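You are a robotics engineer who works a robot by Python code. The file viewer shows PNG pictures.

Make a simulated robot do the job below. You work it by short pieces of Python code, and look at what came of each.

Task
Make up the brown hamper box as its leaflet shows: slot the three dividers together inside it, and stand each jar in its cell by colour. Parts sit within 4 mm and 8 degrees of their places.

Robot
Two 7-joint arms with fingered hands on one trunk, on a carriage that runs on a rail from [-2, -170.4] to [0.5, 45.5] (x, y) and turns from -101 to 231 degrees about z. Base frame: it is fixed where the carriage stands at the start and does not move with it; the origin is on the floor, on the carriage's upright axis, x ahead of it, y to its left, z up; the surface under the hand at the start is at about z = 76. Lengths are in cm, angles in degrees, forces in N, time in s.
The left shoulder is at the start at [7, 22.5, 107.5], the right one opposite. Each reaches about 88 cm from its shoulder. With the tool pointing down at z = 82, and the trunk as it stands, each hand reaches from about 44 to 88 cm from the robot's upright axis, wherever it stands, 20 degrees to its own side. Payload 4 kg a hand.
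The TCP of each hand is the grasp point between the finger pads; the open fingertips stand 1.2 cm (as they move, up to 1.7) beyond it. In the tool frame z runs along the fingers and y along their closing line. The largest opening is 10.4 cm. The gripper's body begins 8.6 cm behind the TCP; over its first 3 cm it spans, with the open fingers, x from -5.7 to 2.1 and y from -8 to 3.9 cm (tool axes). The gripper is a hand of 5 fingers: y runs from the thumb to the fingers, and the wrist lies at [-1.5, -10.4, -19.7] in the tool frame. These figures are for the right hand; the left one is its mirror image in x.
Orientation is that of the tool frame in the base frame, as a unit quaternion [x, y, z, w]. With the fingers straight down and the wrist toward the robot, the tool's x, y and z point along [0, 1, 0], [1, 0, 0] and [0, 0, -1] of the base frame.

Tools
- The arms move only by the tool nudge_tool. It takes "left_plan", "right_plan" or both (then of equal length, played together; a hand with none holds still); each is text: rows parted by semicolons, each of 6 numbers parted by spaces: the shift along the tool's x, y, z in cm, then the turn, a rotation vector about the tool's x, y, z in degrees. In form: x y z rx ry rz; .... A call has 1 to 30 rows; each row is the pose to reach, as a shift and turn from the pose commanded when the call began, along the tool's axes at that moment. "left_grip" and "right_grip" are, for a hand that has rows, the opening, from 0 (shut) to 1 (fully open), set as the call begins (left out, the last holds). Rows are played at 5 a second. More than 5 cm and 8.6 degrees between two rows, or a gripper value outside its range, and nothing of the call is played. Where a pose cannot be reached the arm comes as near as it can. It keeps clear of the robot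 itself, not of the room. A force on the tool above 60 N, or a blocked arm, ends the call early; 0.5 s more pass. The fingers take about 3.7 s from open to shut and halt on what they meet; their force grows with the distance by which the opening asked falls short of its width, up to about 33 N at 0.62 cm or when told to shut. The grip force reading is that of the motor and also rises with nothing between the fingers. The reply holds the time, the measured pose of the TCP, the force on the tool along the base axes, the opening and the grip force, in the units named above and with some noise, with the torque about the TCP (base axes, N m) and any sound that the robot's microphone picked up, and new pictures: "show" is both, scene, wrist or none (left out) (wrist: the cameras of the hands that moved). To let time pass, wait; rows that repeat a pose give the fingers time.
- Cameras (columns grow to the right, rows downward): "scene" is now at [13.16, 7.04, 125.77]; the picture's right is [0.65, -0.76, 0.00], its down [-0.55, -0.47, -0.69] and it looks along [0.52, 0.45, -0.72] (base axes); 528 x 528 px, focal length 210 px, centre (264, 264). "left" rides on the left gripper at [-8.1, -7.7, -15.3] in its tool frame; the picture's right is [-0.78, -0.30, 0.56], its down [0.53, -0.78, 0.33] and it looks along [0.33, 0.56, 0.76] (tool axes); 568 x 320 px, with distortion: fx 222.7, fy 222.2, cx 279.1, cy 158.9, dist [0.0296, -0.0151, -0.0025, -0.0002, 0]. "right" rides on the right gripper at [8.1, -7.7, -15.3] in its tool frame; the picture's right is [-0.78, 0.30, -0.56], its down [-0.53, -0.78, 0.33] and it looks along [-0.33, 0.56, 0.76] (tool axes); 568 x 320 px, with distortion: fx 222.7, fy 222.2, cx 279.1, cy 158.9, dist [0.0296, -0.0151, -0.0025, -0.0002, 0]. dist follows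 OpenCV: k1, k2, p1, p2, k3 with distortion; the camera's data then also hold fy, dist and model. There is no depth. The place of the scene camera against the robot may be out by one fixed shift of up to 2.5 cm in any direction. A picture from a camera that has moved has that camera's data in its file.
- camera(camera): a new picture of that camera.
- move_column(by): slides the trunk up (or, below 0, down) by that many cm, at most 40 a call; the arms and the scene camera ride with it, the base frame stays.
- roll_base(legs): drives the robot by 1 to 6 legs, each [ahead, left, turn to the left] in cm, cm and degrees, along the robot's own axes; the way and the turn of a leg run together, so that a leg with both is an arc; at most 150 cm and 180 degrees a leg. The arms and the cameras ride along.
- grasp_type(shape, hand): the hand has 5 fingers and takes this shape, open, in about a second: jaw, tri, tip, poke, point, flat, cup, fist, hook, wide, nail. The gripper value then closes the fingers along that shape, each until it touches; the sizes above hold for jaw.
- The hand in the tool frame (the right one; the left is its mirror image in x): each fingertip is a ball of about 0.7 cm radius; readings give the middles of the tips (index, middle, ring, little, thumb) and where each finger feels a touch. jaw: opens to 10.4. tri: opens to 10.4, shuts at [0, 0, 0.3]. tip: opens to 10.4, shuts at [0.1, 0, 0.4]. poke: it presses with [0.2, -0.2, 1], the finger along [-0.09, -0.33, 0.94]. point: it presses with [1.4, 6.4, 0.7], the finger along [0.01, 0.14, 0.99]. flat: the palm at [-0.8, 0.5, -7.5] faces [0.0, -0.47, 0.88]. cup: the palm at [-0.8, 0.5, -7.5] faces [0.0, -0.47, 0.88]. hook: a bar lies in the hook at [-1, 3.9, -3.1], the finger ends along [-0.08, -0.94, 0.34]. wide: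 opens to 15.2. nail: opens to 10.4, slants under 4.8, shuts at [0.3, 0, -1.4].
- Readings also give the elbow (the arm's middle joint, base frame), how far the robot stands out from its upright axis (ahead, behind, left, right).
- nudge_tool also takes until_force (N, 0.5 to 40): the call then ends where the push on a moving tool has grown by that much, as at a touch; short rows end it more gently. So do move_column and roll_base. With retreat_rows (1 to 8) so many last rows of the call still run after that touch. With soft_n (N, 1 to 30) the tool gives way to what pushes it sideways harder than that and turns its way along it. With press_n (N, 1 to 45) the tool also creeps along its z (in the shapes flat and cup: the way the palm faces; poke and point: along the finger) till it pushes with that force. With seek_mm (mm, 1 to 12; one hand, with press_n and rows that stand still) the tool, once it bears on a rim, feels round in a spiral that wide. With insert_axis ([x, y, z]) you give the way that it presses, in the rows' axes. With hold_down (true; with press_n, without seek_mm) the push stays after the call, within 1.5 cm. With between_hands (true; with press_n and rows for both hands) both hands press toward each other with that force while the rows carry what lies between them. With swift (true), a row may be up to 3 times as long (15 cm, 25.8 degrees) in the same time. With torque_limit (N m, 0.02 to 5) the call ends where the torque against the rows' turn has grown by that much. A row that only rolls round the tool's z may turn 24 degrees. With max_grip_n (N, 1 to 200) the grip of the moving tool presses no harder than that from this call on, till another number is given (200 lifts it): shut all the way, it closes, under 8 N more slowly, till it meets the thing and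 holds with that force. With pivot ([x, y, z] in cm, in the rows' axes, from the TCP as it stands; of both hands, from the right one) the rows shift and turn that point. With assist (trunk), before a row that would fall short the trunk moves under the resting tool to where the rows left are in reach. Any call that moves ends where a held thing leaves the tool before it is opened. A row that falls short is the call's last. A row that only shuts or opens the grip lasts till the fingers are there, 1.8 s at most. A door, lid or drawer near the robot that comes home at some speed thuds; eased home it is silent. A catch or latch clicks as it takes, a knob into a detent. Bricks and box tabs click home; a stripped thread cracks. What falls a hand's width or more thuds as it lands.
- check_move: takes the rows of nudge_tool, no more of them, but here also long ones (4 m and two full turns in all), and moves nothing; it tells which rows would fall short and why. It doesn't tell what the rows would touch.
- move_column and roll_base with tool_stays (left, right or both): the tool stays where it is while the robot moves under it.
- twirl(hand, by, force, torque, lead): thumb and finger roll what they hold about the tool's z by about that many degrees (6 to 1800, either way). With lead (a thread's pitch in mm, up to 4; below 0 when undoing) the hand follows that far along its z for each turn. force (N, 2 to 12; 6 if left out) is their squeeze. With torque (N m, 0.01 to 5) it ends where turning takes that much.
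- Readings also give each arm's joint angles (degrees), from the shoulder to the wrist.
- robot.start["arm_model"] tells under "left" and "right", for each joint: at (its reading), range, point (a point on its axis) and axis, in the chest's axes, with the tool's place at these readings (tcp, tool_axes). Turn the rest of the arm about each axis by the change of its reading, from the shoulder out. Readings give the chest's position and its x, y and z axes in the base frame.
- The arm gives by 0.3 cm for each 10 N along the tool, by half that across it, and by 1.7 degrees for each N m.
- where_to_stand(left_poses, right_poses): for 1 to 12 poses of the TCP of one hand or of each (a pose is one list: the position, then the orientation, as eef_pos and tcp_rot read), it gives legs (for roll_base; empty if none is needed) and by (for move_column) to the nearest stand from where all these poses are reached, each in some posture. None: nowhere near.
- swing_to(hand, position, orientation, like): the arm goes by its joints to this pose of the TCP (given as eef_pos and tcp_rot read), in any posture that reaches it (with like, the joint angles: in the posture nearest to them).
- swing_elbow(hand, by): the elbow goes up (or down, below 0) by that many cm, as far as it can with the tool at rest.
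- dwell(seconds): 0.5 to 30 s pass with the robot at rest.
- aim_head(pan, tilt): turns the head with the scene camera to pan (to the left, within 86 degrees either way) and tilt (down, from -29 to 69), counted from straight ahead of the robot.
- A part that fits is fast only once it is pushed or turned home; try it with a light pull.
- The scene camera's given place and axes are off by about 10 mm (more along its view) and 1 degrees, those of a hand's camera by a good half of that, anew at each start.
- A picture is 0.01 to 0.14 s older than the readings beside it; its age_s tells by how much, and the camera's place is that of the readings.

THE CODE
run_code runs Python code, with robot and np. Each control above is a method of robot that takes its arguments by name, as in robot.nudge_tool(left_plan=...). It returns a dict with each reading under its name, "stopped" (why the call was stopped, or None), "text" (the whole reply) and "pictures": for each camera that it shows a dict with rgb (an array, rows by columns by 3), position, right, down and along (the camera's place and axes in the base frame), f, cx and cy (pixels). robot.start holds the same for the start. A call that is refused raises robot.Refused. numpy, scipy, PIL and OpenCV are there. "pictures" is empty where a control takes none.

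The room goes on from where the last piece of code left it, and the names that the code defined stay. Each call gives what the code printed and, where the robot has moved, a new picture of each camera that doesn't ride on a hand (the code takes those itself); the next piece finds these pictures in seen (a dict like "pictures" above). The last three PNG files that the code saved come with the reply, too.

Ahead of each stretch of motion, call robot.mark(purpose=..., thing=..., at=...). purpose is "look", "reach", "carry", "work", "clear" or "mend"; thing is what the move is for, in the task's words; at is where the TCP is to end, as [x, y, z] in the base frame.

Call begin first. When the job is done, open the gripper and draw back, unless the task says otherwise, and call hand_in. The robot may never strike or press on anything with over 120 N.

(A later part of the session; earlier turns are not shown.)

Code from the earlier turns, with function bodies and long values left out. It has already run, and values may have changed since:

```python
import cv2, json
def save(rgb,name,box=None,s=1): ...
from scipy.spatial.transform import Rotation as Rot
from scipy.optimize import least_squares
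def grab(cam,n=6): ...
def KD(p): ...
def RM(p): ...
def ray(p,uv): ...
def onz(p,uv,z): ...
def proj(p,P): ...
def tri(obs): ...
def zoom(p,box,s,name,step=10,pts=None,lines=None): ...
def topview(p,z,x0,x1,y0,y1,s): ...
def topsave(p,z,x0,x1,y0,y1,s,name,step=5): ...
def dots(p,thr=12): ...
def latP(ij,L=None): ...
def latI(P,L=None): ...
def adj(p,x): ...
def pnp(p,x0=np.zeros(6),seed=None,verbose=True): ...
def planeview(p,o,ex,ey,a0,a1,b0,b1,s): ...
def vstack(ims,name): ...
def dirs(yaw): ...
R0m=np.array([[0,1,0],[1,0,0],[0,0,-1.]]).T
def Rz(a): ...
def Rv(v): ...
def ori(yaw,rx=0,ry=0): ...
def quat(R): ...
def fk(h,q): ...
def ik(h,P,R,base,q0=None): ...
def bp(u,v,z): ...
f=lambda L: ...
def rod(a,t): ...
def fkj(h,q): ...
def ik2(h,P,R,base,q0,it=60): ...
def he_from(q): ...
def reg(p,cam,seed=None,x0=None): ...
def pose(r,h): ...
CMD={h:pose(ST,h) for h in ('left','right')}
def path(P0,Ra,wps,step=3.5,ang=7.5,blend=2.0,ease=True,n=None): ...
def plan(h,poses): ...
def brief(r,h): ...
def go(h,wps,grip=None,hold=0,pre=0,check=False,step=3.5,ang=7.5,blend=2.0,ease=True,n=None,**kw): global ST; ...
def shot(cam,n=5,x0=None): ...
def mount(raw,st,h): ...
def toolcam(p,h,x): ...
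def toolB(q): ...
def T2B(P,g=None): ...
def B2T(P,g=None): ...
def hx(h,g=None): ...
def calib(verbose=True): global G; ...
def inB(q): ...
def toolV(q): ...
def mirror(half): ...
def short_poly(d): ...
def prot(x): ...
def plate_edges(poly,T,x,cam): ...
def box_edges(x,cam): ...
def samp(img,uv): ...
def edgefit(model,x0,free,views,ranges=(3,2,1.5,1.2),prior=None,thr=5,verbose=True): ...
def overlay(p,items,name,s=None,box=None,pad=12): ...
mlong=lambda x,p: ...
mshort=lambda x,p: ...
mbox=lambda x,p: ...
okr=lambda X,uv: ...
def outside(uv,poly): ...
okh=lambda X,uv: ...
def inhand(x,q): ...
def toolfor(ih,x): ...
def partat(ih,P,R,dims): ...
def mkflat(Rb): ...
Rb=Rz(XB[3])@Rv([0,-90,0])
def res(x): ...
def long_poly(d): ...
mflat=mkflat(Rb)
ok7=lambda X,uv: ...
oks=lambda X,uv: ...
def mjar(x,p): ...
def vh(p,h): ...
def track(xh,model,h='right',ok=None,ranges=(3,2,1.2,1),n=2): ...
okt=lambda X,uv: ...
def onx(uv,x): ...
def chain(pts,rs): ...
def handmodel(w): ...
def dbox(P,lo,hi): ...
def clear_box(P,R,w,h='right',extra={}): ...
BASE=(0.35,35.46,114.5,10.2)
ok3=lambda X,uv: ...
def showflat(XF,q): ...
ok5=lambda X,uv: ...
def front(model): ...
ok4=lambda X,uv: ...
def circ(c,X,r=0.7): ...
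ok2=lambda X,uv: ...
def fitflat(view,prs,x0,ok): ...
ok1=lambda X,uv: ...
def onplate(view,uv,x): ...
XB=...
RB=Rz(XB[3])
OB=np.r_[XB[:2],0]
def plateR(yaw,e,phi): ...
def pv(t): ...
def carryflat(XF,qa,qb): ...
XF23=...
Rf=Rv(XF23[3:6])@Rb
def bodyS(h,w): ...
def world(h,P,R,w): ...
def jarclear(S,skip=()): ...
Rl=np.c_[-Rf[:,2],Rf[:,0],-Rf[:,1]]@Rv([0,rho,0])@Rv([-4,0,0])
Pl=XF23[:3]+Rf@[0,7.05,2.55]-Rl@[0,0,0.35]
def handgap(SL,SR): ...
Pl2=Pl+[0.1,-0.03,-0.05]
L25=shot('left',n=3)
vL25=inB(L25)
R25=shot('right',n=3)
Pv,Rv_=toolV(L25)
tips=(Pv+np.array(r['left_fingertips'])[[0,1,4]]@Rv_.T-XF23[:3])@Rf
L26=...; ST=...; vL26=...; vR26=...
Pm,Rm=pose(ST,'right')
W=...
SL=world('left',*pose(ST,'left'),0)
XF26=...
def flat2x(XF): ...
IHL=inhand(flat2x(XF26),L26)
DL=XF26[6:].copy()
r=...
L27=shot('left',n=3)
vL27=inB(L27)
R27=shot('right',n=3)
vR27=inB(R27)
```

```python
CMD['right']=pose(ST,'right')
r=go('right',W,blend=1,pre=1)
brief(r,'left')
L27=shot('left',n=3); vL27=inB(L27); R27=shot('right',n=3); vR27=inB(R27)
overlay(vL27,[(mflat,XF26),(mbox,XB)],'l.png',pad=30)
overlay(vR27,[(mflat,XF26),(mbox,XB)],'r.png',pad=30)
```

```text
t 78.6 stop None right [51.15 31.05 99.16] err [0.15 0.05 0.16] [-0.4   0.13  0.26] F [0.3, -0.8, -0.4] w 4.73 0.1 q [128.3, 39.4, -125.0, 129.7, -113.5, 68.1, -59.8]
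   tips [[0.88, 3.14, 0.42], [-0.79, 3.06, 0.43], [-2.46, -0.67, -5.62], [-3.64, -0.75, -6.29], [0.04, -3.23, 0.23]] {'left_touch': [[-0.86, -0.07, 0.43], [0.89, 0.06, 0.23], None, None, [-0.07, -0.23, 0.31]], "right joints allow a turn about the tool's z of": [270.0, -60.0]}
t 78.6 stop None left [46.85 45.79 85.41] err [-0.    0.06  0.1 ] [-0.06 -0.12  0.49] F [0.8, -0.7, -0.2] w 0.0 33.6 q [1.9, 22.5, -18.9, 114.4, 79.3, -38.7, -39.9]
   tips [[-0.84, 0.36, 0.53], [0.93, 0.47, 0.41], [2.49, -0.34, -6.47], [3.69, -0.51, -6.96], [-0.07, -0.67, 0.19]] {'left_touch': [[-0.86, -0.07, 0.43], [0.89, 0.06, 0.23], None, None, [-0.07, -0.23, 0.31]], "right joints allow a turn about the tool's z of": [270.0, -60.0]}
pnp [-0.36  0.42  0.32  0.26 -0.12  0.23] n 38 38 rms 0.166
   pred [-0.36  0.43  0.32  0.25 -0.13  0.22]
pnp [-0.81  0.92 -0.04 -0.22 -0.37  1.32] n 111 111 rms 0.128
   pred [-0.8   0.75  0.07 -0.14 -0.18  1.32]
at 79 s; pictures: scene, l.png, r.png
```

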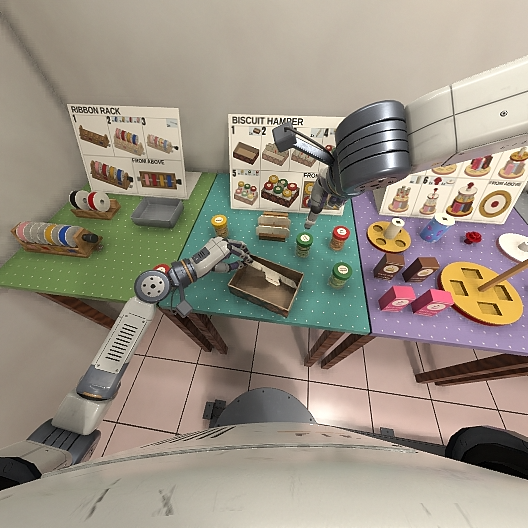

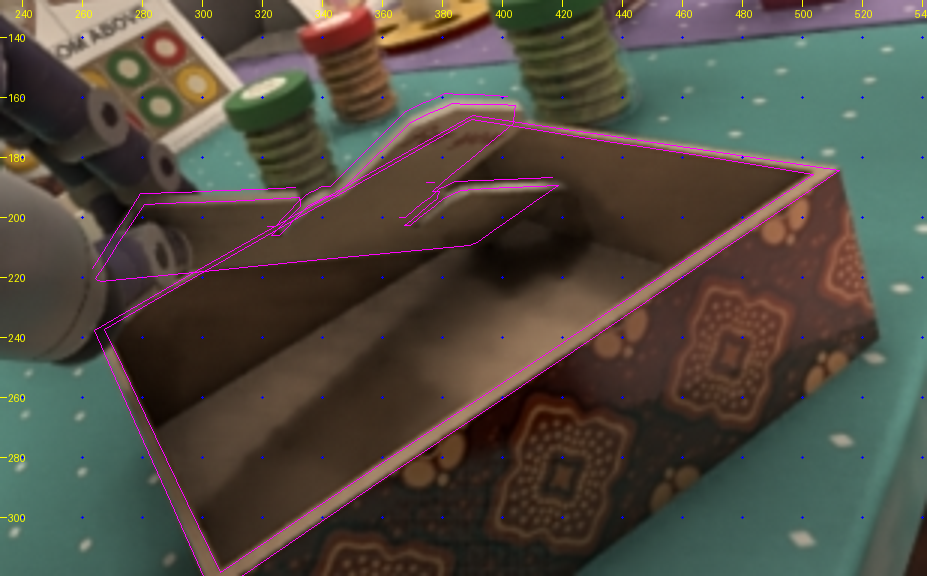

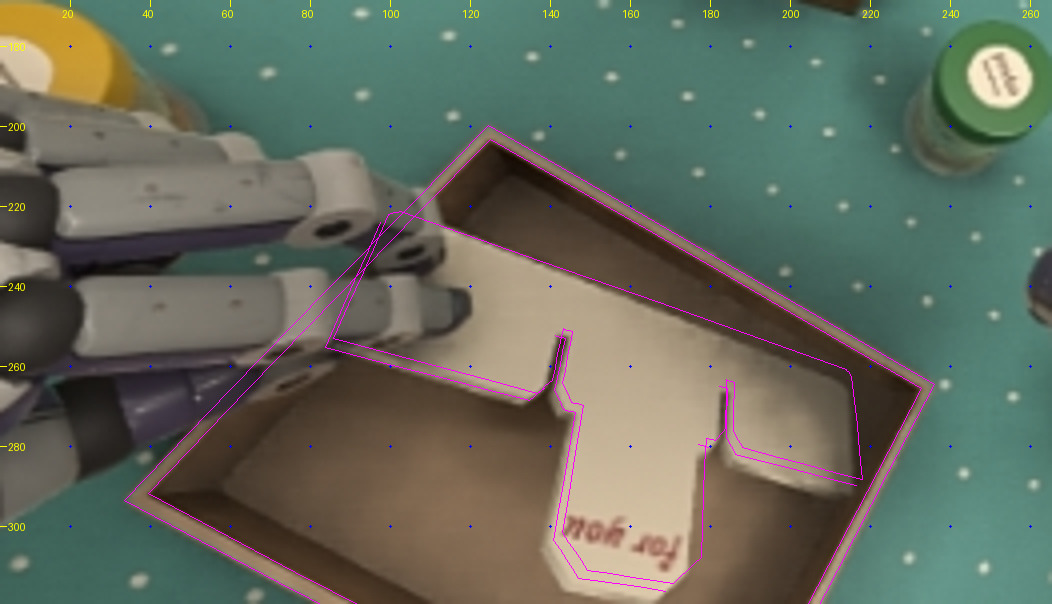

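```python
okLh=lambda X,uv:(uv[:,0]>300)|((uv[:,0]>282)&(uv[:,1]<199))
XF27=edgefit(mflat,XF26+np.r_[-0.2,0,-0.05,0,0,-0.7,np.zeros(11)],range(6),[(vR27,lambda X,uv:(uv[:,0]>122)),(vL27,okLh)],ranges=(3,2,1.5,1))
IHL=inhand(flat2x(XF27),L27); print(partat(IHL,np.zeros(3),R0m,DL)[:6])
xH=np.r_[45.8,40.3,84.3,5,0,XB[3]]; Ph,Rh=toolfor(IHL,xH)
P0,Ra=CMD['left']
W=[(P0+[-1,1,3],Ra,1.2),(P0+[-0.5,1.5,6.5],Rot.from_matrix([Ra,Rh]).mean([3,1]).as_matrix(),1.5),(Ph,Rh)]
SR=world('right',*CMD['right'],4.8)
for P,R in path(P0,Ra,W,ang=6,blend=1.5):
    x=partat(IHL,P,R,DL); SL=world('left',P,R,0)
    print(RB.T@(x[:3]+prot(x)@[0,-8.4,0]-OB),RB.T@(x[:3]+prot(x)@[0,-8.4,4.4]-OB),handgap(SL,SR)[0],min(jarclear(SL).values()))
go('left',W,check=True,ang=6,blend=1.5)
```

```text
fit [48.16 39.76 80.35 34.65 31.56 17.42  8.44  4.44  0.34  2.02  8.84  2.87
  0.15  0.35  0.5   2.15  0.25] sd [0.   0.01 0.   0.03 0.04 0.05] [(236, 0.11), (326, 0.1)]
[-0.4  -1.93 -7.87 55.44  3.22 -2.9 ]
[ 4.91 -6.61 76.77] [ 1.76 -8.47 79.21] 15.52 4.71
[ 4.49 -6.4  77.77] [ 1.34 -8.26 80.22] 15.36 5.54
[ 4.06 -6.2  78.8 ] [ 0.92 -8.06 81.26] 15.25 6.44
[ 3.64 -6.14 80.08] [ 0.6  -7.96 82.7 ] 15.0 7.63
[ 3.22 -6.2  81.65] [ 0.39 -7.94 84.54] 14.61 9.18
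[ 2.82 -6.32 82.94] [ 0.25 -7.95 86.11] 14.39 10.18
[ 2.46 -6.54 83.28] [ 0.18 -8.05 86.72] 14.47 9.92
[ 2.15 -6.8  83.19] [ 0.18 -8.17 86.87] 14.71 9.11
[ 1.88 -7.04 83.15] [ 0.24 -8.26 87.05] 14.99 8.23
[ 1.65 -7.27 83.17] [ 0.37 -8.31 87.25] 15.3 7.31
[ 1.48 -7.47 83.24] [ 0.55 -8.34 87.45] 15.64 6.4
[ 1.37 -7.65 83.34] [ 0.81 -8.32 87.65] 16.01 5.49
[ 1.31 -7.8  83.49] [ 1.12 -8.28 87.85] 16.38 4.62
[ 1.3  -7.86 83.57] [ 1.3  -8.24 87.95] 16.56 4.2
14 every row is in reach
left fingertips at the last pose, as now bent (base frame): [[48.1, 46.3, 88.2], [48.5, 47.5, 86.9], [49.1, 53.8, 90.1], [49.3, 55.0, 89.5], [47.2, 47.4, 87.7]]
at 79 s; pictures: scene
```

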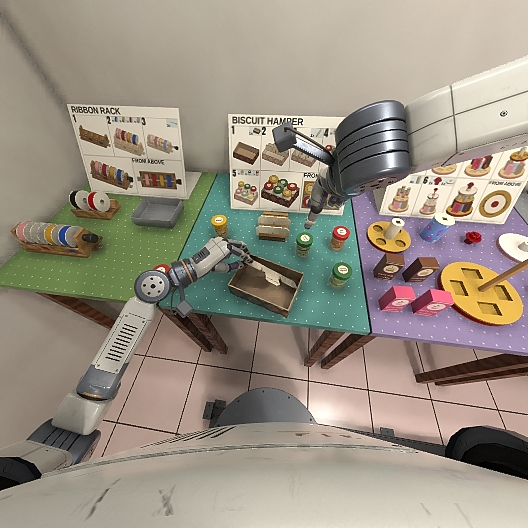

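```python
xH=np.r_[45.2,40.3,84.0,5,0,XB[3]]; Ph,Rh=toolfor(IHL,xH); W[-1]=(Ph,Rh)
robot.mark(purpose="mend",thing="long divider (turning it upright)",at=Ph.tolist())
r=go('left',W,ang=6,blend=1.5)
L28=shot('left',n=2); vL28=inB(L28); R28=shot('right',n=2); vR28=inB(R28)
x=partat(IHL,*toolV(L28),DL); print(x[:6])
x28=edgefit(mlong,x,range(6),[(vR28,lambda X,uv:((X-x[:3])@prot(x))[:,1]<5),(vL28,okLh)],ranges=(5,3,2,1.5,1))
print(partat(inhand(x28,L28),np.zeros(3),R0m,DL)[:6])
overlay(vL28,[(mlong,x28)],'l.png',pad=30)
overlay(vR28,[(mlong,x28)],'r.png',pad=30)
```

```text
t 81.8 stop None left [47.3  47.21 87.59] err [-0.05 -0.08  0.07] [-0.03 -0.16  0.03] F [-0.8, -0.4, -0.1] w 0.0 33.1 q [19.3, 22.8, -18.8, 109.8, 68.4, -71.3, 25.4]
   tips [[-0.9, 0.33, 0.41], [0.71, 0.62, 0.42], [2.49, -0.34, -6.47], [3.69, -0.51, -6.96], [-0.07, -0.67, 0.19]] {'left_touch': [[-0.93, -0.12, 0.43], [0.75, 0.22, 0.25], None, None, [-0.01, -0.21, 0.33]], "left joints allow a turn about the tool's z of": [180.0, -150.0]}
pnp [-0.15  0.69  0.11 -0.26 -0.23  0.24] n 103 103 rms 0.157
   pred [-0.03  0.47  0.44  0.36 -0.08 -0.06]
pnp [-0.79  0.92 -0.06 -0.23 -0.36  1.31] n 109 109 rms 0.125
   pred [-0.81  0.92 -0.04 -0.23 -0.37  1.32]
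[ 45.08  40.48  84.3    5.18  -0.18 -18.25]
fit [ 44.95  40.77  84.39   7.7   -0.41 -17.5    8.44   4.44   0.34   2.02
   8.84   2.87   0.15   0.35   0.5    2.15   0.25] sd [0.01 0.03 0.02 0.21 0.1  0.08] [(66, 0.26), (122, 0.24)]
[-0.59 -1.83 -7.62 57.97  2.49 -2.6 ]
at 82 s; pictures: scene, l.png, r.png
```

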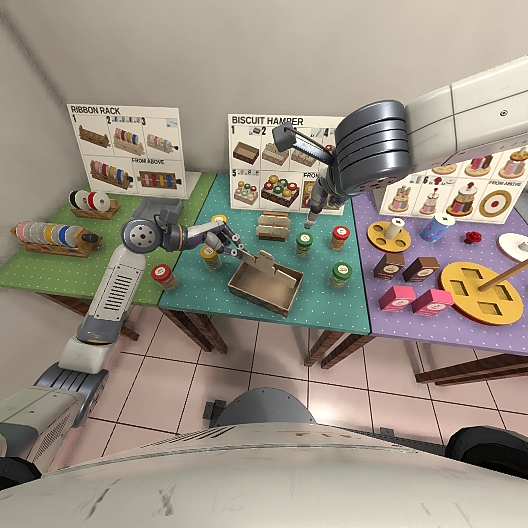

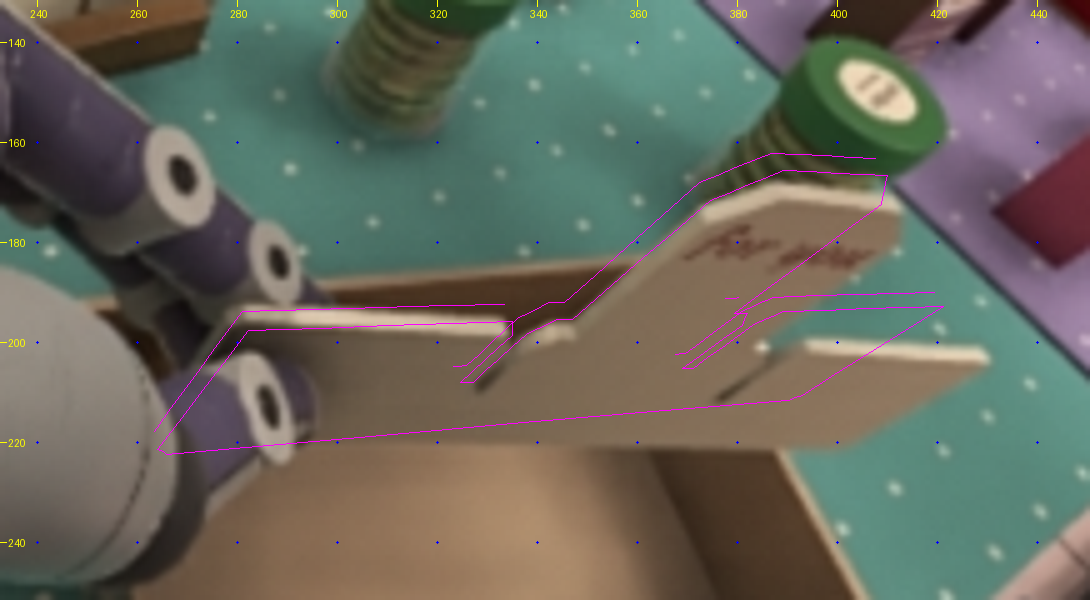

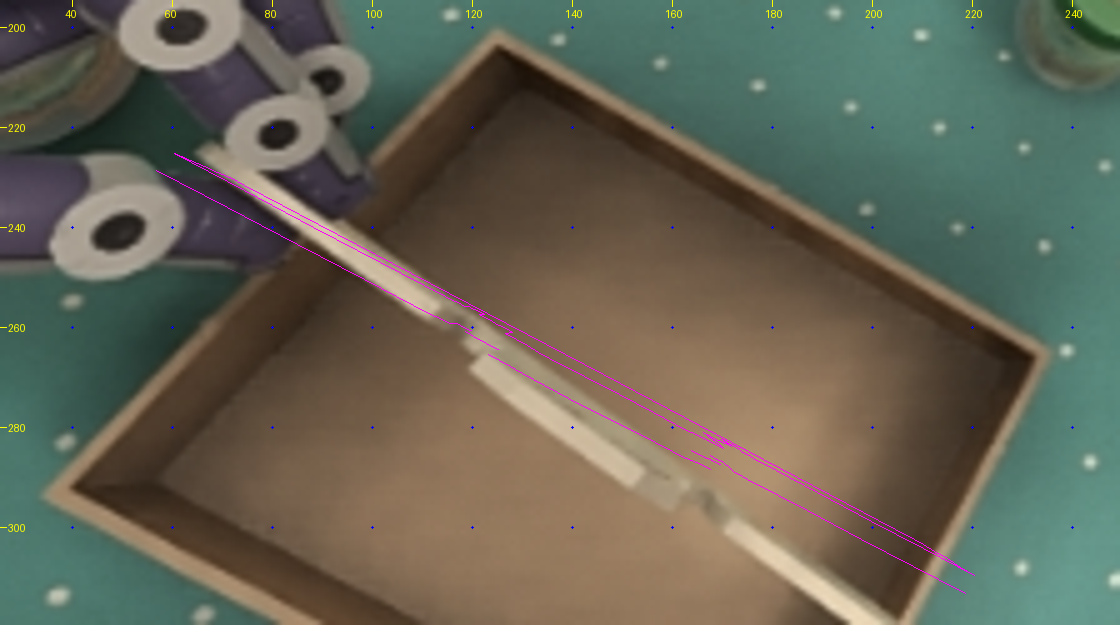

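```python
def ptfit(x0,obs):
    def res(x): return np.concatenate([proj(p,x[:3]+prot(x)@np.array(X,float))-uv for p,L in obs for X,uv in L])
    s=least_squares(res,x0[:6]); print(s.x,abs(s.fun).max()); return np.r_[s.x,x0[6:]]
x=ptfit(x28,[(vL28,[((-.16,8.44,4.44),(281,197)),((-.16,2.87,2.15),(328.5,209)),((-.16,-2.87,2.15),(376.5,211.5)),((-.16,-8.44,4.44),(430.5,204)),((-.16,-8.44,0),(402,221.5)),((-.16,1.2,8.84),(388.5,171.5))]),(vR28,[((0,8.44,4.44),(66,225)),((0,-1.2,8.84),(153,290)),((0,-3.4,4.44),(172,300))])])
x28=edgefit(mlong,x,range(6),[(vR28,lambda X,uv:(((X-x[:3])@prot(x))[:,1]<6)&(((X-x[:3])@prot(x))[:,2]>4.3)),(vL28,okLh)],ranges=(2,1.5,1))
print(partat(inhand(x28,L28),np.zeros(3),R0m,DL)[:6])
Rp=prot(x28); Rg=Rp@R0m@Rv([0,0,3])@Rv([-4,0,0]); Pg=x28[:3]+Rp@[0,0,7.45]-Rg@[0,-0.05,0.35]
print(Pg,handgap(world('left',*CMD['left'],0),world('right',Pg,Rg,2)),handgap(world('left',*CMD['left'],0),world('right',Pg-3*Rg[:,2],Rg,2)))
W=[(Pg-5.5*Rg[:,2],Rg),(Pg-3*Rg[:,2],Rg,1.5)]
go('right',W+[(Pg,Rg,1)],check=True,step=3,blend=1)
overlay(vL28,[(mlong,x28)],'l.png',pad=30)
```

```text
[ 44.37  40.61  84.23   4.8   -0.17 -23.72] 2.017307640860423
fit [ 44.41  40.68  84.23   5.21  -0.21 -24.08   8.44   4.44   0.34   2.02
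   8.84   2.87   0.15   0.35   0.5    2.15   0.25] sd [0.   0.01 0.01 0.07 0.04 0.03] [(124, 0.2), (353, 0.11)]
[-1.1  -1.85 -7.89 55.09  7.67 -6.68]
[44.11 40.03 92.  ] (2.65, 2.65, 2.65) (4.76, 4.76, 4.76)
10 every row is in reach
right fingertips at the last pose, as now bent (base frame): [[47.5, 39.4, 91.9], [46.6, 38.0, 91.8], [41.9, 37.9, 97.3], [41.2, 36.9, 97.8], [41.3, 41.6, 91.5]]
at 82 s; pictures: scene, l.png
```

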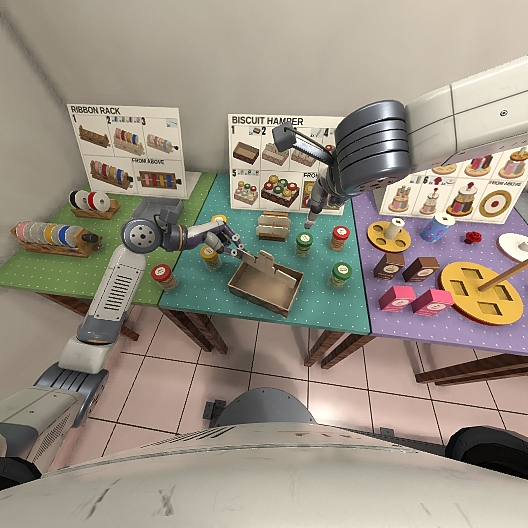

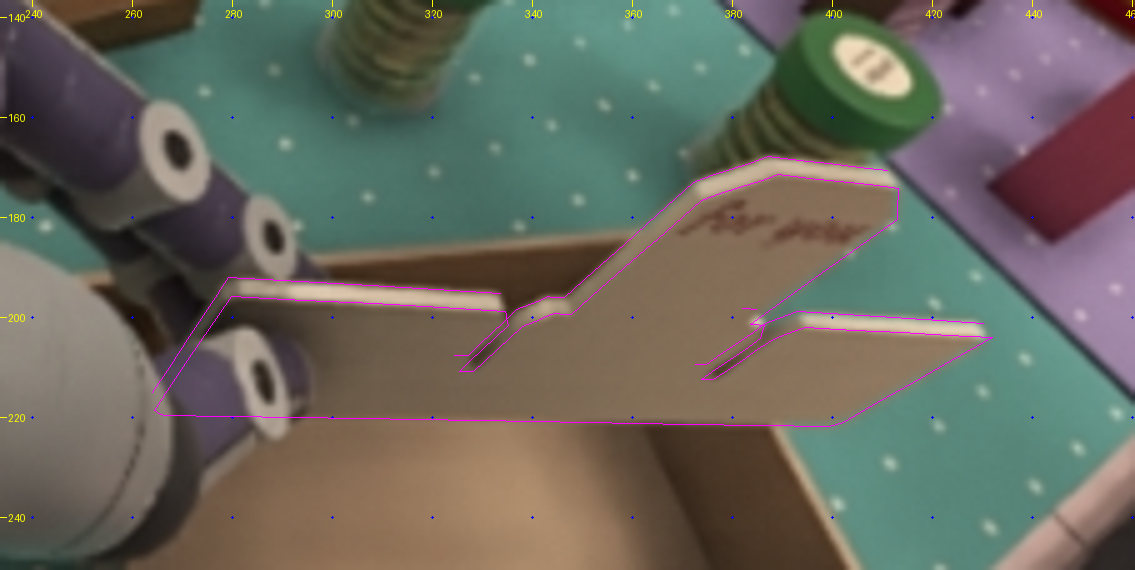

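```python
Rg=Rp@R0m@Rv([0,7,0])@Rv([0,0,3])@Rv([-4,0,0]); Pg=x28[:3]+Rp@[0,0,7.4]-Rg@[0,-0.05,0.35]
print(Rg[:,2],handgap(world('left',*CMD['left'],0),world('right',Pg,Rg,2)))
W=[(Pg-5.5*Rg[:,2],Rg),(Pg-3*Rg[:,2],Rg,1.5)]
robot.mark(purpose="mend",thing="long divider (taking its tab from the left hand)",at=Pg.tolist())
r=go('right',W,grip=0.2,step=3,blend=1)
L29=shot('left',n=1); vL29=inB(L29)
x29=edgefit(mlong,x28,range(6),[(vL29,okLh)],ranges=(3,2,1.5,1))
Rp=prot(x29); Pg2=x29[:3]+Rp@[0,0,7.4]-Rg@[0,-0.05,0.35]; print(Pg2-Pg)
if np.linalg.norm(Pg2-Pg)<0.5 and not r['stopped']:
    r=go('right',[(Pg,Rg,0.7)],until_force=3)
L30=shot('left',n=1); vL30=inB(L30); R30=shot('right',n=1); vR30=inB(R30)
x30=edgefit(mlong,x29,range(6),[(vL30,lambda X,uv:okLh(X,uv)&(X[:,2]<89.5)),(vR30,lambda X,uv:okh(X,uv)&(uv[:,0]>225)&(uv[:,1]<210))],ranges=(3,2,1.5,1))
Pv,Rv_=toolV(R30); print((Pv+np.array(r['right_fingertips'])[[0,1,4]]@Rv_.T-x30[:3])@prot(x30))
overlay(vL30,[(mlong,x30)],'l.png',pad=30); overlay(vR30,[(mlong,x30)],'r.png',pad=30)
```

```text
[ 0.15  0.16 -0.98] (4.77, 4.77, 4.77)
t 83.7 stop None right [43.64 39.65 94.94] err [-0.    0.13  0.07] [-0.25  0.35  0.27] F [0.1, 0.3, 0.1] w 2.15 0.1 q [121.0, 10.4, -117.9, 128.8, -107.1, 86.1, -21.4]
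   tips [[0.88, 1.73, 0.41], [-0.89, 1.85, 0.47], [-2.46, -0.68, -5.49], [-3.77, -0.77, -6.2], [-0.01, -1.88, 0.29]] {'left_touch': [[-0.86, 0.02, 0.36], [0.77, 0.19, 0.26], None, None, [0.0, -0.21, 0.35]], "right joints allow a turn about the tool's z of": [240.0, -120.0]}
pnp [-0.15  0.69  0.1  -0.26 -0.25  0.24] n 101 101 rms 0.154
   pred [-0.15  0.69  0.11 -0.26 -0.23  0.24]
fit [ 44.41  40.62  84.13   5.31  -0.2  -24.07   8.44   4.44   0.34   2.02
   8.84   2.87   0.15   0.35   0.5    2.15   0.25] sd [0.01 0.04 0.03 0.09 0.08 0.05] [(352, 0.11)]
[-0.   -0.07 -0.11]
t 85.4 stop None right [44.22 40.04 92.04] err [0.12 0.04 0.09] [-0.09  0.3   0.34] F [0.1, -0.2, -1.0] w 2.15 0.1 q [114.3, 10.0, -118.8, 126.9, -112.9, 88.2, -20.5]
   tips [[0.88, 1.73, 0.41], [-0.89, 1.85, 0.47], [-2.46, -0.68, -5.49], [-3.77, -0.77, -6.2], [-0.01, -1.88, 0.29]] {'left_touch': [[-0.87, -0.04, 0.43], [0.77, 0.06, 0.35], None, None, [-0.01, -0.17, 0.35]], "right joints allow a turn about the tool's z of": [230.0, -130.0]}
pnp [-0.15  0.69  0.1  -0.26 -0.25  0.24] n 97 97 rms 0.155
   pred [-0.15  0.69  0.1  -0.26 -0.25  0.24]
pnp [-0.66  0.78 -0.01 -0.3  -0.25  1.27] n 101 101 rms 0.144
   pred [-0.51  1.09 -0.11 -0.39 -0.25  1.3 ]
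fit [ 44.43  40.64  84.22   5.03   0.32 -23.59   8.44   4.44   0.34   2.02
   8.84   2.87   0.15   0.35   0.5    2.15   0.25] sd [0.01 0.02 0.03 0.12 0.07 0.07] [(212, 0.11), (76, 0.09)]
[[ 1.89  0.95  7.66]
 [ 1.93 -0.81  7.4 ]
 [-1.75  0.26  7.42]]
at 85 s; pictures: scene, l.png, r.png
```

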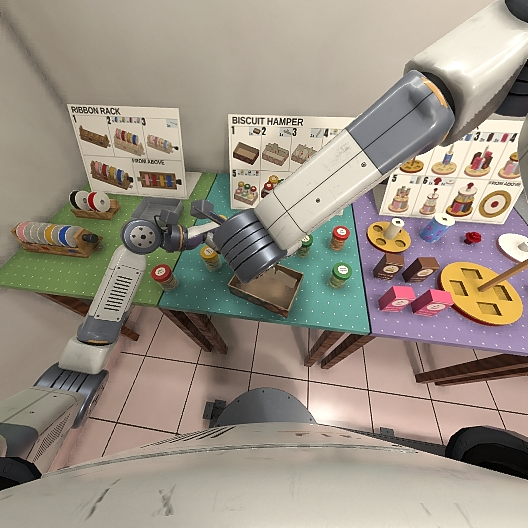

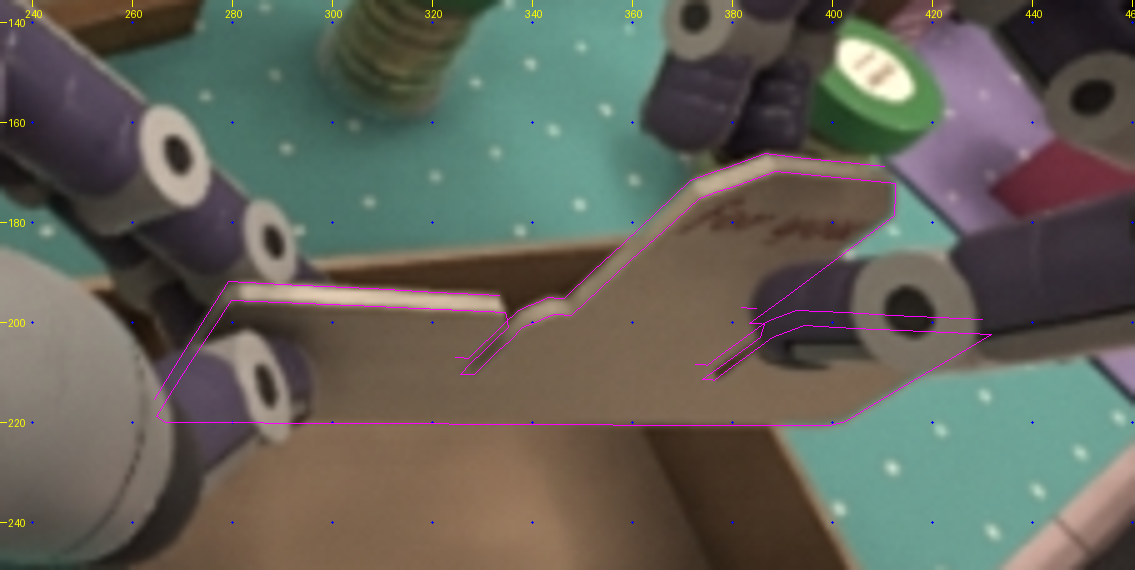

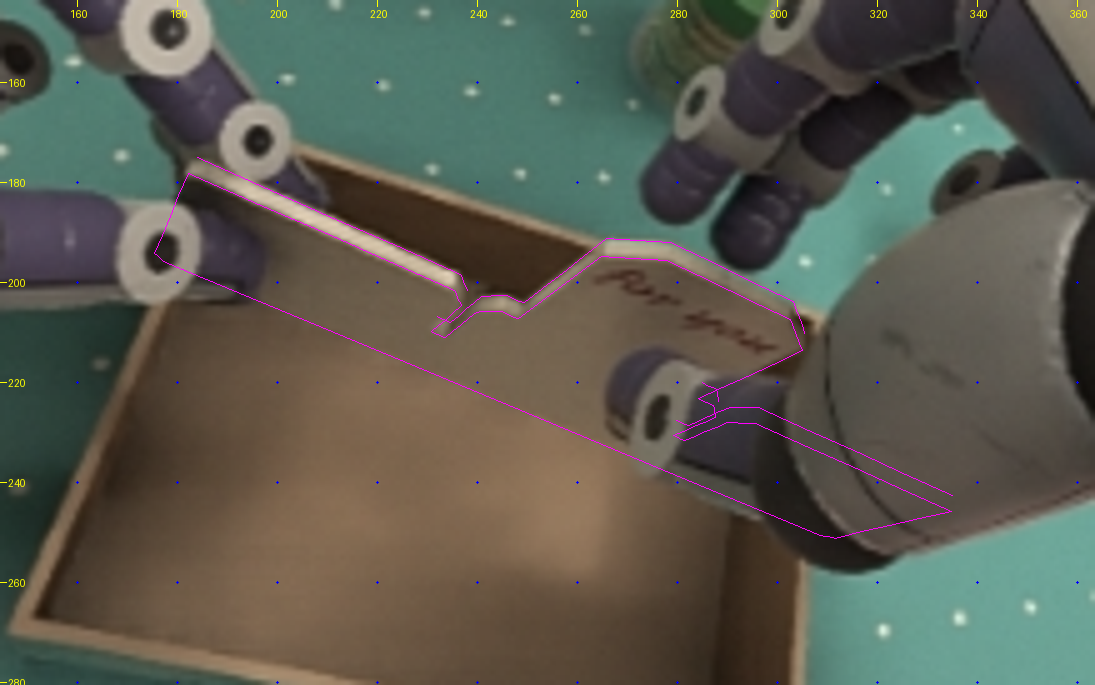

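```python
r=go('right',[(Pg,Rg)],grip=0,hold=3)
tc_=r.get('right_touch')
if r['right_gripper_force']>25 and tc_ and all(tc_[i] is not None for i in (0,1,4)):
    P0,Ra=CMD['left']; Ppark=np.array([54,59,92.])
    robot.mark(purpose="mend",thing="long divider (left hand lets go)",at=Ppark.tolist())
    r=go('left',[(P0,Ra)],grip=0.28,hold=2)
    if r['left_gripper_width']>1.5:
        r=go('left',[(P0-4*Ra[:,2],Ra,1.5),(Ppark,Ra,3)],blend=1)
brief(r,'right')
L31=shot('left',n=2); vL31=inB(L31); R31=shot('right',n=2); vR31=inB(R31)
overlay(vL31,[(mlong,x30),(mbox,XB)],'l.png',pad=20); overlay(vR31,[(mlong,x30),(mbox,XB)],'r.png',pad=20)
```

```text
t 87.4 stop None right [44.23 40.04 92.05] err [0.13 0.04 0.1 ] [-0.3   0.18  0.42] F [0.0, 1.9, 0.3] w 0.02 33.3 q [114.3, 10.0, -118.8, 126.9, -112.9, 88.2, -20.5]
   tips [[0.83, 0.52, 0.29], [-0.86, 0.63, 0.38], [-2.49, -0.72, -6.21], [-3.58, -0.87, -6.7], [0.03, -0.65, 0.25]] {'left_mean force': [0.14, -0.19, -0.03], 'left_touch': [[-0.92, -0.03, 0.33], [0.78, 0.14, 0.29], None, None, [-0.11, -0.21, 0.28]], 'right_mean force': [-0.27, 0.25, -0.01], 'right_touch': [[0.81, 0.08, 0.27], [-0.89, 0.17, 0.46], None, None, [0.01, -0.08, 0.27]], "right joints allow a turn about the tool's z of": [230.0, -130.0]}
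t 88.9 stop None left [47.29 47.21 87.57] err [-0.06 -0.08  0.05] [-0.11 -0.23  0.07] F [-0.2, 0.3, -0.1] w 2.95 0.0 q [19.1, 22.8, -18.8, 109.7, 68.3, -71.2, 25.2]
   tips [[-0.93, 2.18, 0.44], [0.92, 2.26, 0.39], [2.53, -0.71, -5.63], [3.63, -0.78, -6.25], [0.03, -2.27, 0.27]] {'left_mean force': [0.16, -0.27, 0.06], 'right_mean force': [-0.14, 0.38, -0.1], 'right_touch': [[0.81, 0.1, 0.25], [-0.96, 0.26, 0.45], None, None, [0.12, -0.13, 0.27]], "left joints allow a turn about the tool's z of": [180.0, -150.0]}
t 91.0 stop None left [53.71 59.13 92.26] err [-0.29  0.13  0.26] [-0.11 -0.23  0.07] F [0.2, -0.4, 0.1] w 2.97 0.1 q [33.1, 28.1, -12.4, 90.7, 81.8, -79.5, 14.2]
   tips [[-0.93, 2.18, 0.44], [0.92, 2.26, 0.39], [2.53, -0.71, -5.63], [3.63, -0.78, -6.25], [0.03, -2.27, 0.27]] {'right_touch': [[0.71, 0.17, 0.31], [-0.92, 0.25, 0.37], None, None, [-0.02, -0.14, 0.27]], "left joints allow a turn about the tool's z of": [90.0, -160.0]}
t 91.0 stop None right [44.22 40.03 92.06] err [0.12 0.03 0.11] [-0.19  0.25  0.27] F [0.2, -0.6, 1.0] w 0.02 33.7 q [114.4, 10.0, -118.8, 126.9, -112.9, 88.3, -20.5]
   tips [[0.79, 0.67, 0.33], [-0.86, 0.63, 0.38], [-2.51, -0.39, -6.65], [-3.7, -0.65, -7.11], [0.03, -0.65, 0.25]] {'right_touch': [[0.71, 0.17, 0.31], [-0.92, 0.25, 0.37], None, None, [-0.02, -0.14, 0.27]], "left joints allow a turn about the tool's z of": [90.0, -160.0]}
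pnp [-0.54  0.55 -0.15 -0.27 -0.25  0.24] n 98 99 rms 0.158
   pred [-0.15  0.69  0.1  -0.26 -0.25  0.24]
pnp [-0.64  0.77 -0.01 -0.28 -0.24  1.26] n 123 123 rms 0.139
   pred [-0.66  0.78 -0.01 -0.3  -0.25  1.27]
at 91 s; pictures: scene, l.png, r.png
```

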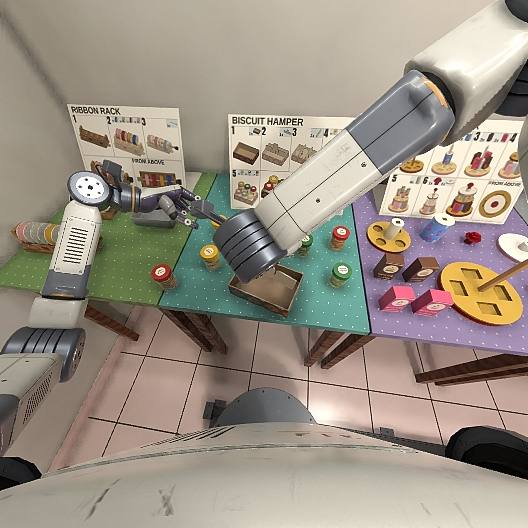

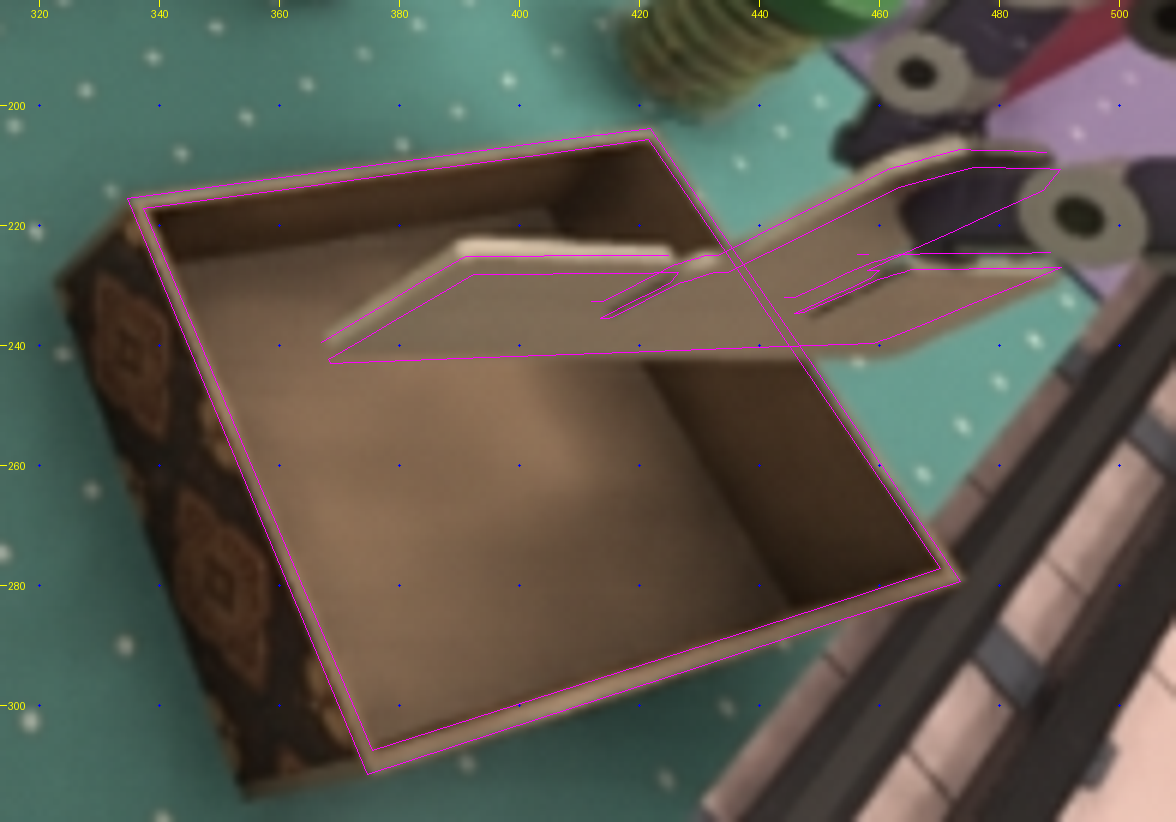

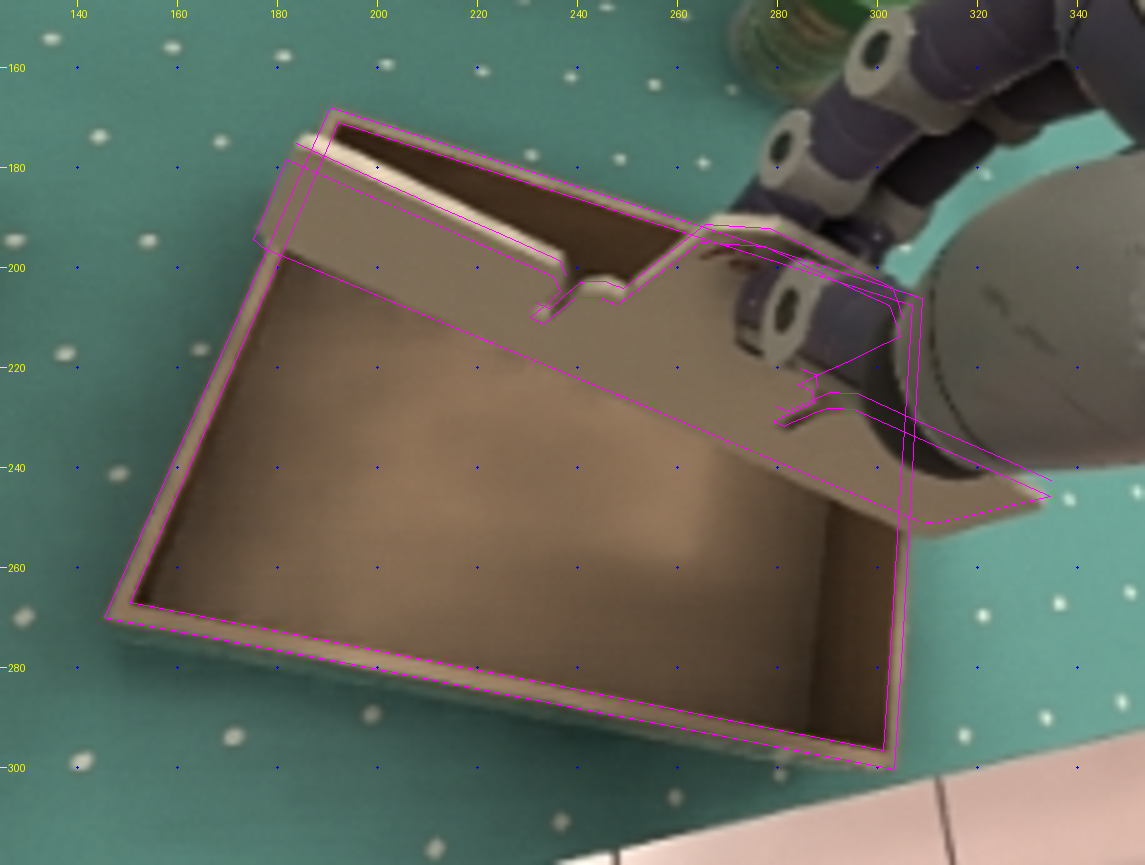

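```python
RHAND=[(268,212),(272,203),(284,198),(304,203),(305,198),(280,186),(268,186),(277,172),(294,148),(345,115),(568,100),(568,320),(400,320),(335,245),(305,245),(290,228),(283,223),(270,221)]
def boxvis(p,X):
    c=RB.T@(p['position']-OB); Q=(X-OB)@RB; t=(XB[2]-Q[:,2])/(c[2]-Q[:,2]); I=Q+t[:,None]*(c-Q)
    return (t<0.002)|((abs(I[:,0])<XB[4]-0.25)&(abs(I[:,1])<XB[5]-0.25))
def platevis(p,X,x,polyf,m=0.45):
    R=prot(x); c=R.T@(p['position']-x[:3]); Q=(X-x[:3])@R; poly=np.float32(polyf(x[6:])[0]).reshape(-1,1,2); ok=np.ones(len(X),bool)
    for n0 in (-0.3,0,0.3):
        t=(n0-Q[:,0])/(c[0]-Q[:,0]); I=Q+t[:,None]*(c-Q)
        ok&=np.array([not(0<tt<1 and cv2.pointPolygonTest(poly,(float(i[1]),float(i[2])),True)>-m) for tt,i in zip(t,I)])
    return ok
def handvis(p,X,S):
    d=X-p['position']; L=np.linalg.norm(d,axis=1); d=d/L[:,None]; w=S[:,:3]-p['position']; t=d@w.T
    dist=np.sqrt(np.maximum(0,(w**2).sum(1)[None]-t**2)); return ~((dist<S[None,:,3]+0.25)&(t>0)&(t<L[:,None]+2)).any(1)
def relbox(x): return np.r_[RB.T@(x[:3]-OB),x[3],x[4],x[5]-XB[3]]
def setbox(x):
    global XB,RB,OB
    XB=x; RB=Rz(XB[3]); OB=np.r_[XB[:2],0]
def look(parts,n=2,fitbox=(0,1,3),ranges=(3,2,1.5,1),hand=None,w=0,only=None):
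    # parts: list of [x or (IH,dims), polyf]
    global LQ,RQ,vL,vR
    import io,contextlib
    with contextlib.redirect_stdout(io.StringIO()):
        LQ=shot('left',n); RQ=shot('right',n)
    vL,vR=inB(LQ),inB(RQ); T=toolV(RQ); S=world('right',*T,w)[:85]; hand=hand or RHAND
    print('dots',len(LQ['uv']),len(RQ['uv']),'toolV-cmd',T[0]-CMD['right'][0])
    xs=[partat(x[0],*T,x[1]) if isinstance(x,tuple) else x for x,_ in parts]; pf=[f for _,f in parts]
    def mk(p,i,box=False):
        def ok(X,uv):
            m=outside(uv,hand) if p is vR else handvis(p,X,S)&(uv[:,0]>305)
            if not box: m&=boxvis(p,X)
            for j in range(len(xs)):
                if j!=i: m&=platevis(p,X,xs[j],pf[j])
            return m
        return ok
    ms=[(lambda x,p,f=f:plate_edges(*f(x[6:]),x[:6],p['position'])) for f in pf]
    if fitbox: setbox(edgefit(mbox,XB,fitbox,[(p,mk(p,-1,True)) for p in (vL,vR)],ranges=(2,1.5,1)))
    for i in (range(len(xs)) if only is None else only):
        xs[i]=edgefit(ms[i],xs[i],range(6),[(p,mk(p,i)) for p in (vL,vR)],ranges=ranges,verbose=False); print('part',i,'u,v,z,roll,lean,yaw',relbox(xs[i]))
    it=list(zip(ms,xs))+[(mbox,XB)]; overlay(vL,it,'l.png',pad=15); overlay(vR,it,'r.png',pad=15)
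    return xs
def cmdfor(xnow,xt):
    D=prot(xt)@prot(xnow).T; P,R=CMD['right']; return np.array(xt[:3])+D@(P-xnow[:3]),D@R
x=x30+np.r_[-0.05,0,0,0,1.5,-1.5,np.zeros(11)]
(xl,)=look([[x,long_poly]],fitbox=(0,1,2,3))
IH=inhand(xl,RQ); print(partat(IH,np.zeros(3),R0m,DL)[:6])
P,R=cmdfor(xl,np.r_[XB[:2],XB[2]+0.7,0,0,XB[3]])
robot.mark(purpose="carry",thing="long divider",at=(P-[0,0,5.3]).tolist())
r=go('right',[(P,R,0.9)],ang=2.5)
(xl,)=look([[(IH,DL),long_poly]])
IH=inhand(xl,RQ); print(partat(IH,np.zeros(3),R0m,DL)[:6])
```

```text
dots 97 123 toolV-cmd [0.24 0.06 0.12]
fit [ 44.37  40.21  81.01 -18.17   5.7    8.49   0.33   4.6 ] sd [0.   0.   0.01 0.02] [(421, 0.09), (432, 0.11)]
part 0 u,v,z,roll,lean,yaw [-0.22  0.45 84.3   5.53  2.73 -6.96]
[-0.79 -1.03 -7.69 -6.24  6.46  0.95]
t 92.5 stop None right [44.22 40.21 89.37] err [ 0.08 -0.08 -0.01] [-0.1   0.16  0.23] F [0.2, 0.8, -0.6] w 0.02 32.7 q [109.8, 8.1, -120.5, 125.5, -118.5, 90.4, -27.2]
   tips [[0.65, 0.61, 0.34], [-0.86, 0.63, 0.38], [-2.51, -0.39, -6.65], [-3.7, -0.65, -7.11], [0.03, -0.65, 0.25]] {'right_touch': [[0.72, 0.24, 0.35], [-0.92, 0.23, 0.37], None, None, [0.05, -0.15, 0.27]], "right joints allow a turn about the tool's z of": [240.0, -110.0]}
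dots 96 110 toolV-cmd [ 0.19 -0.04  0.06]
fit [ 44.37  40.21  81.01 -18.17   5.7    8.49   0.33   4.6 ] sd [0.   0.   0.02] [(419, 0.11), (480, 0.1)]
part 0 u,v,z,roll,lean,yaw [ 0.01 -0.13 81.67  0.17 -0.14 -0.27]
[-0.81 -1.04 -7.66 -6.29  6.45  0.59]
at 93 s; pictures: scene, l.png, r.png
```

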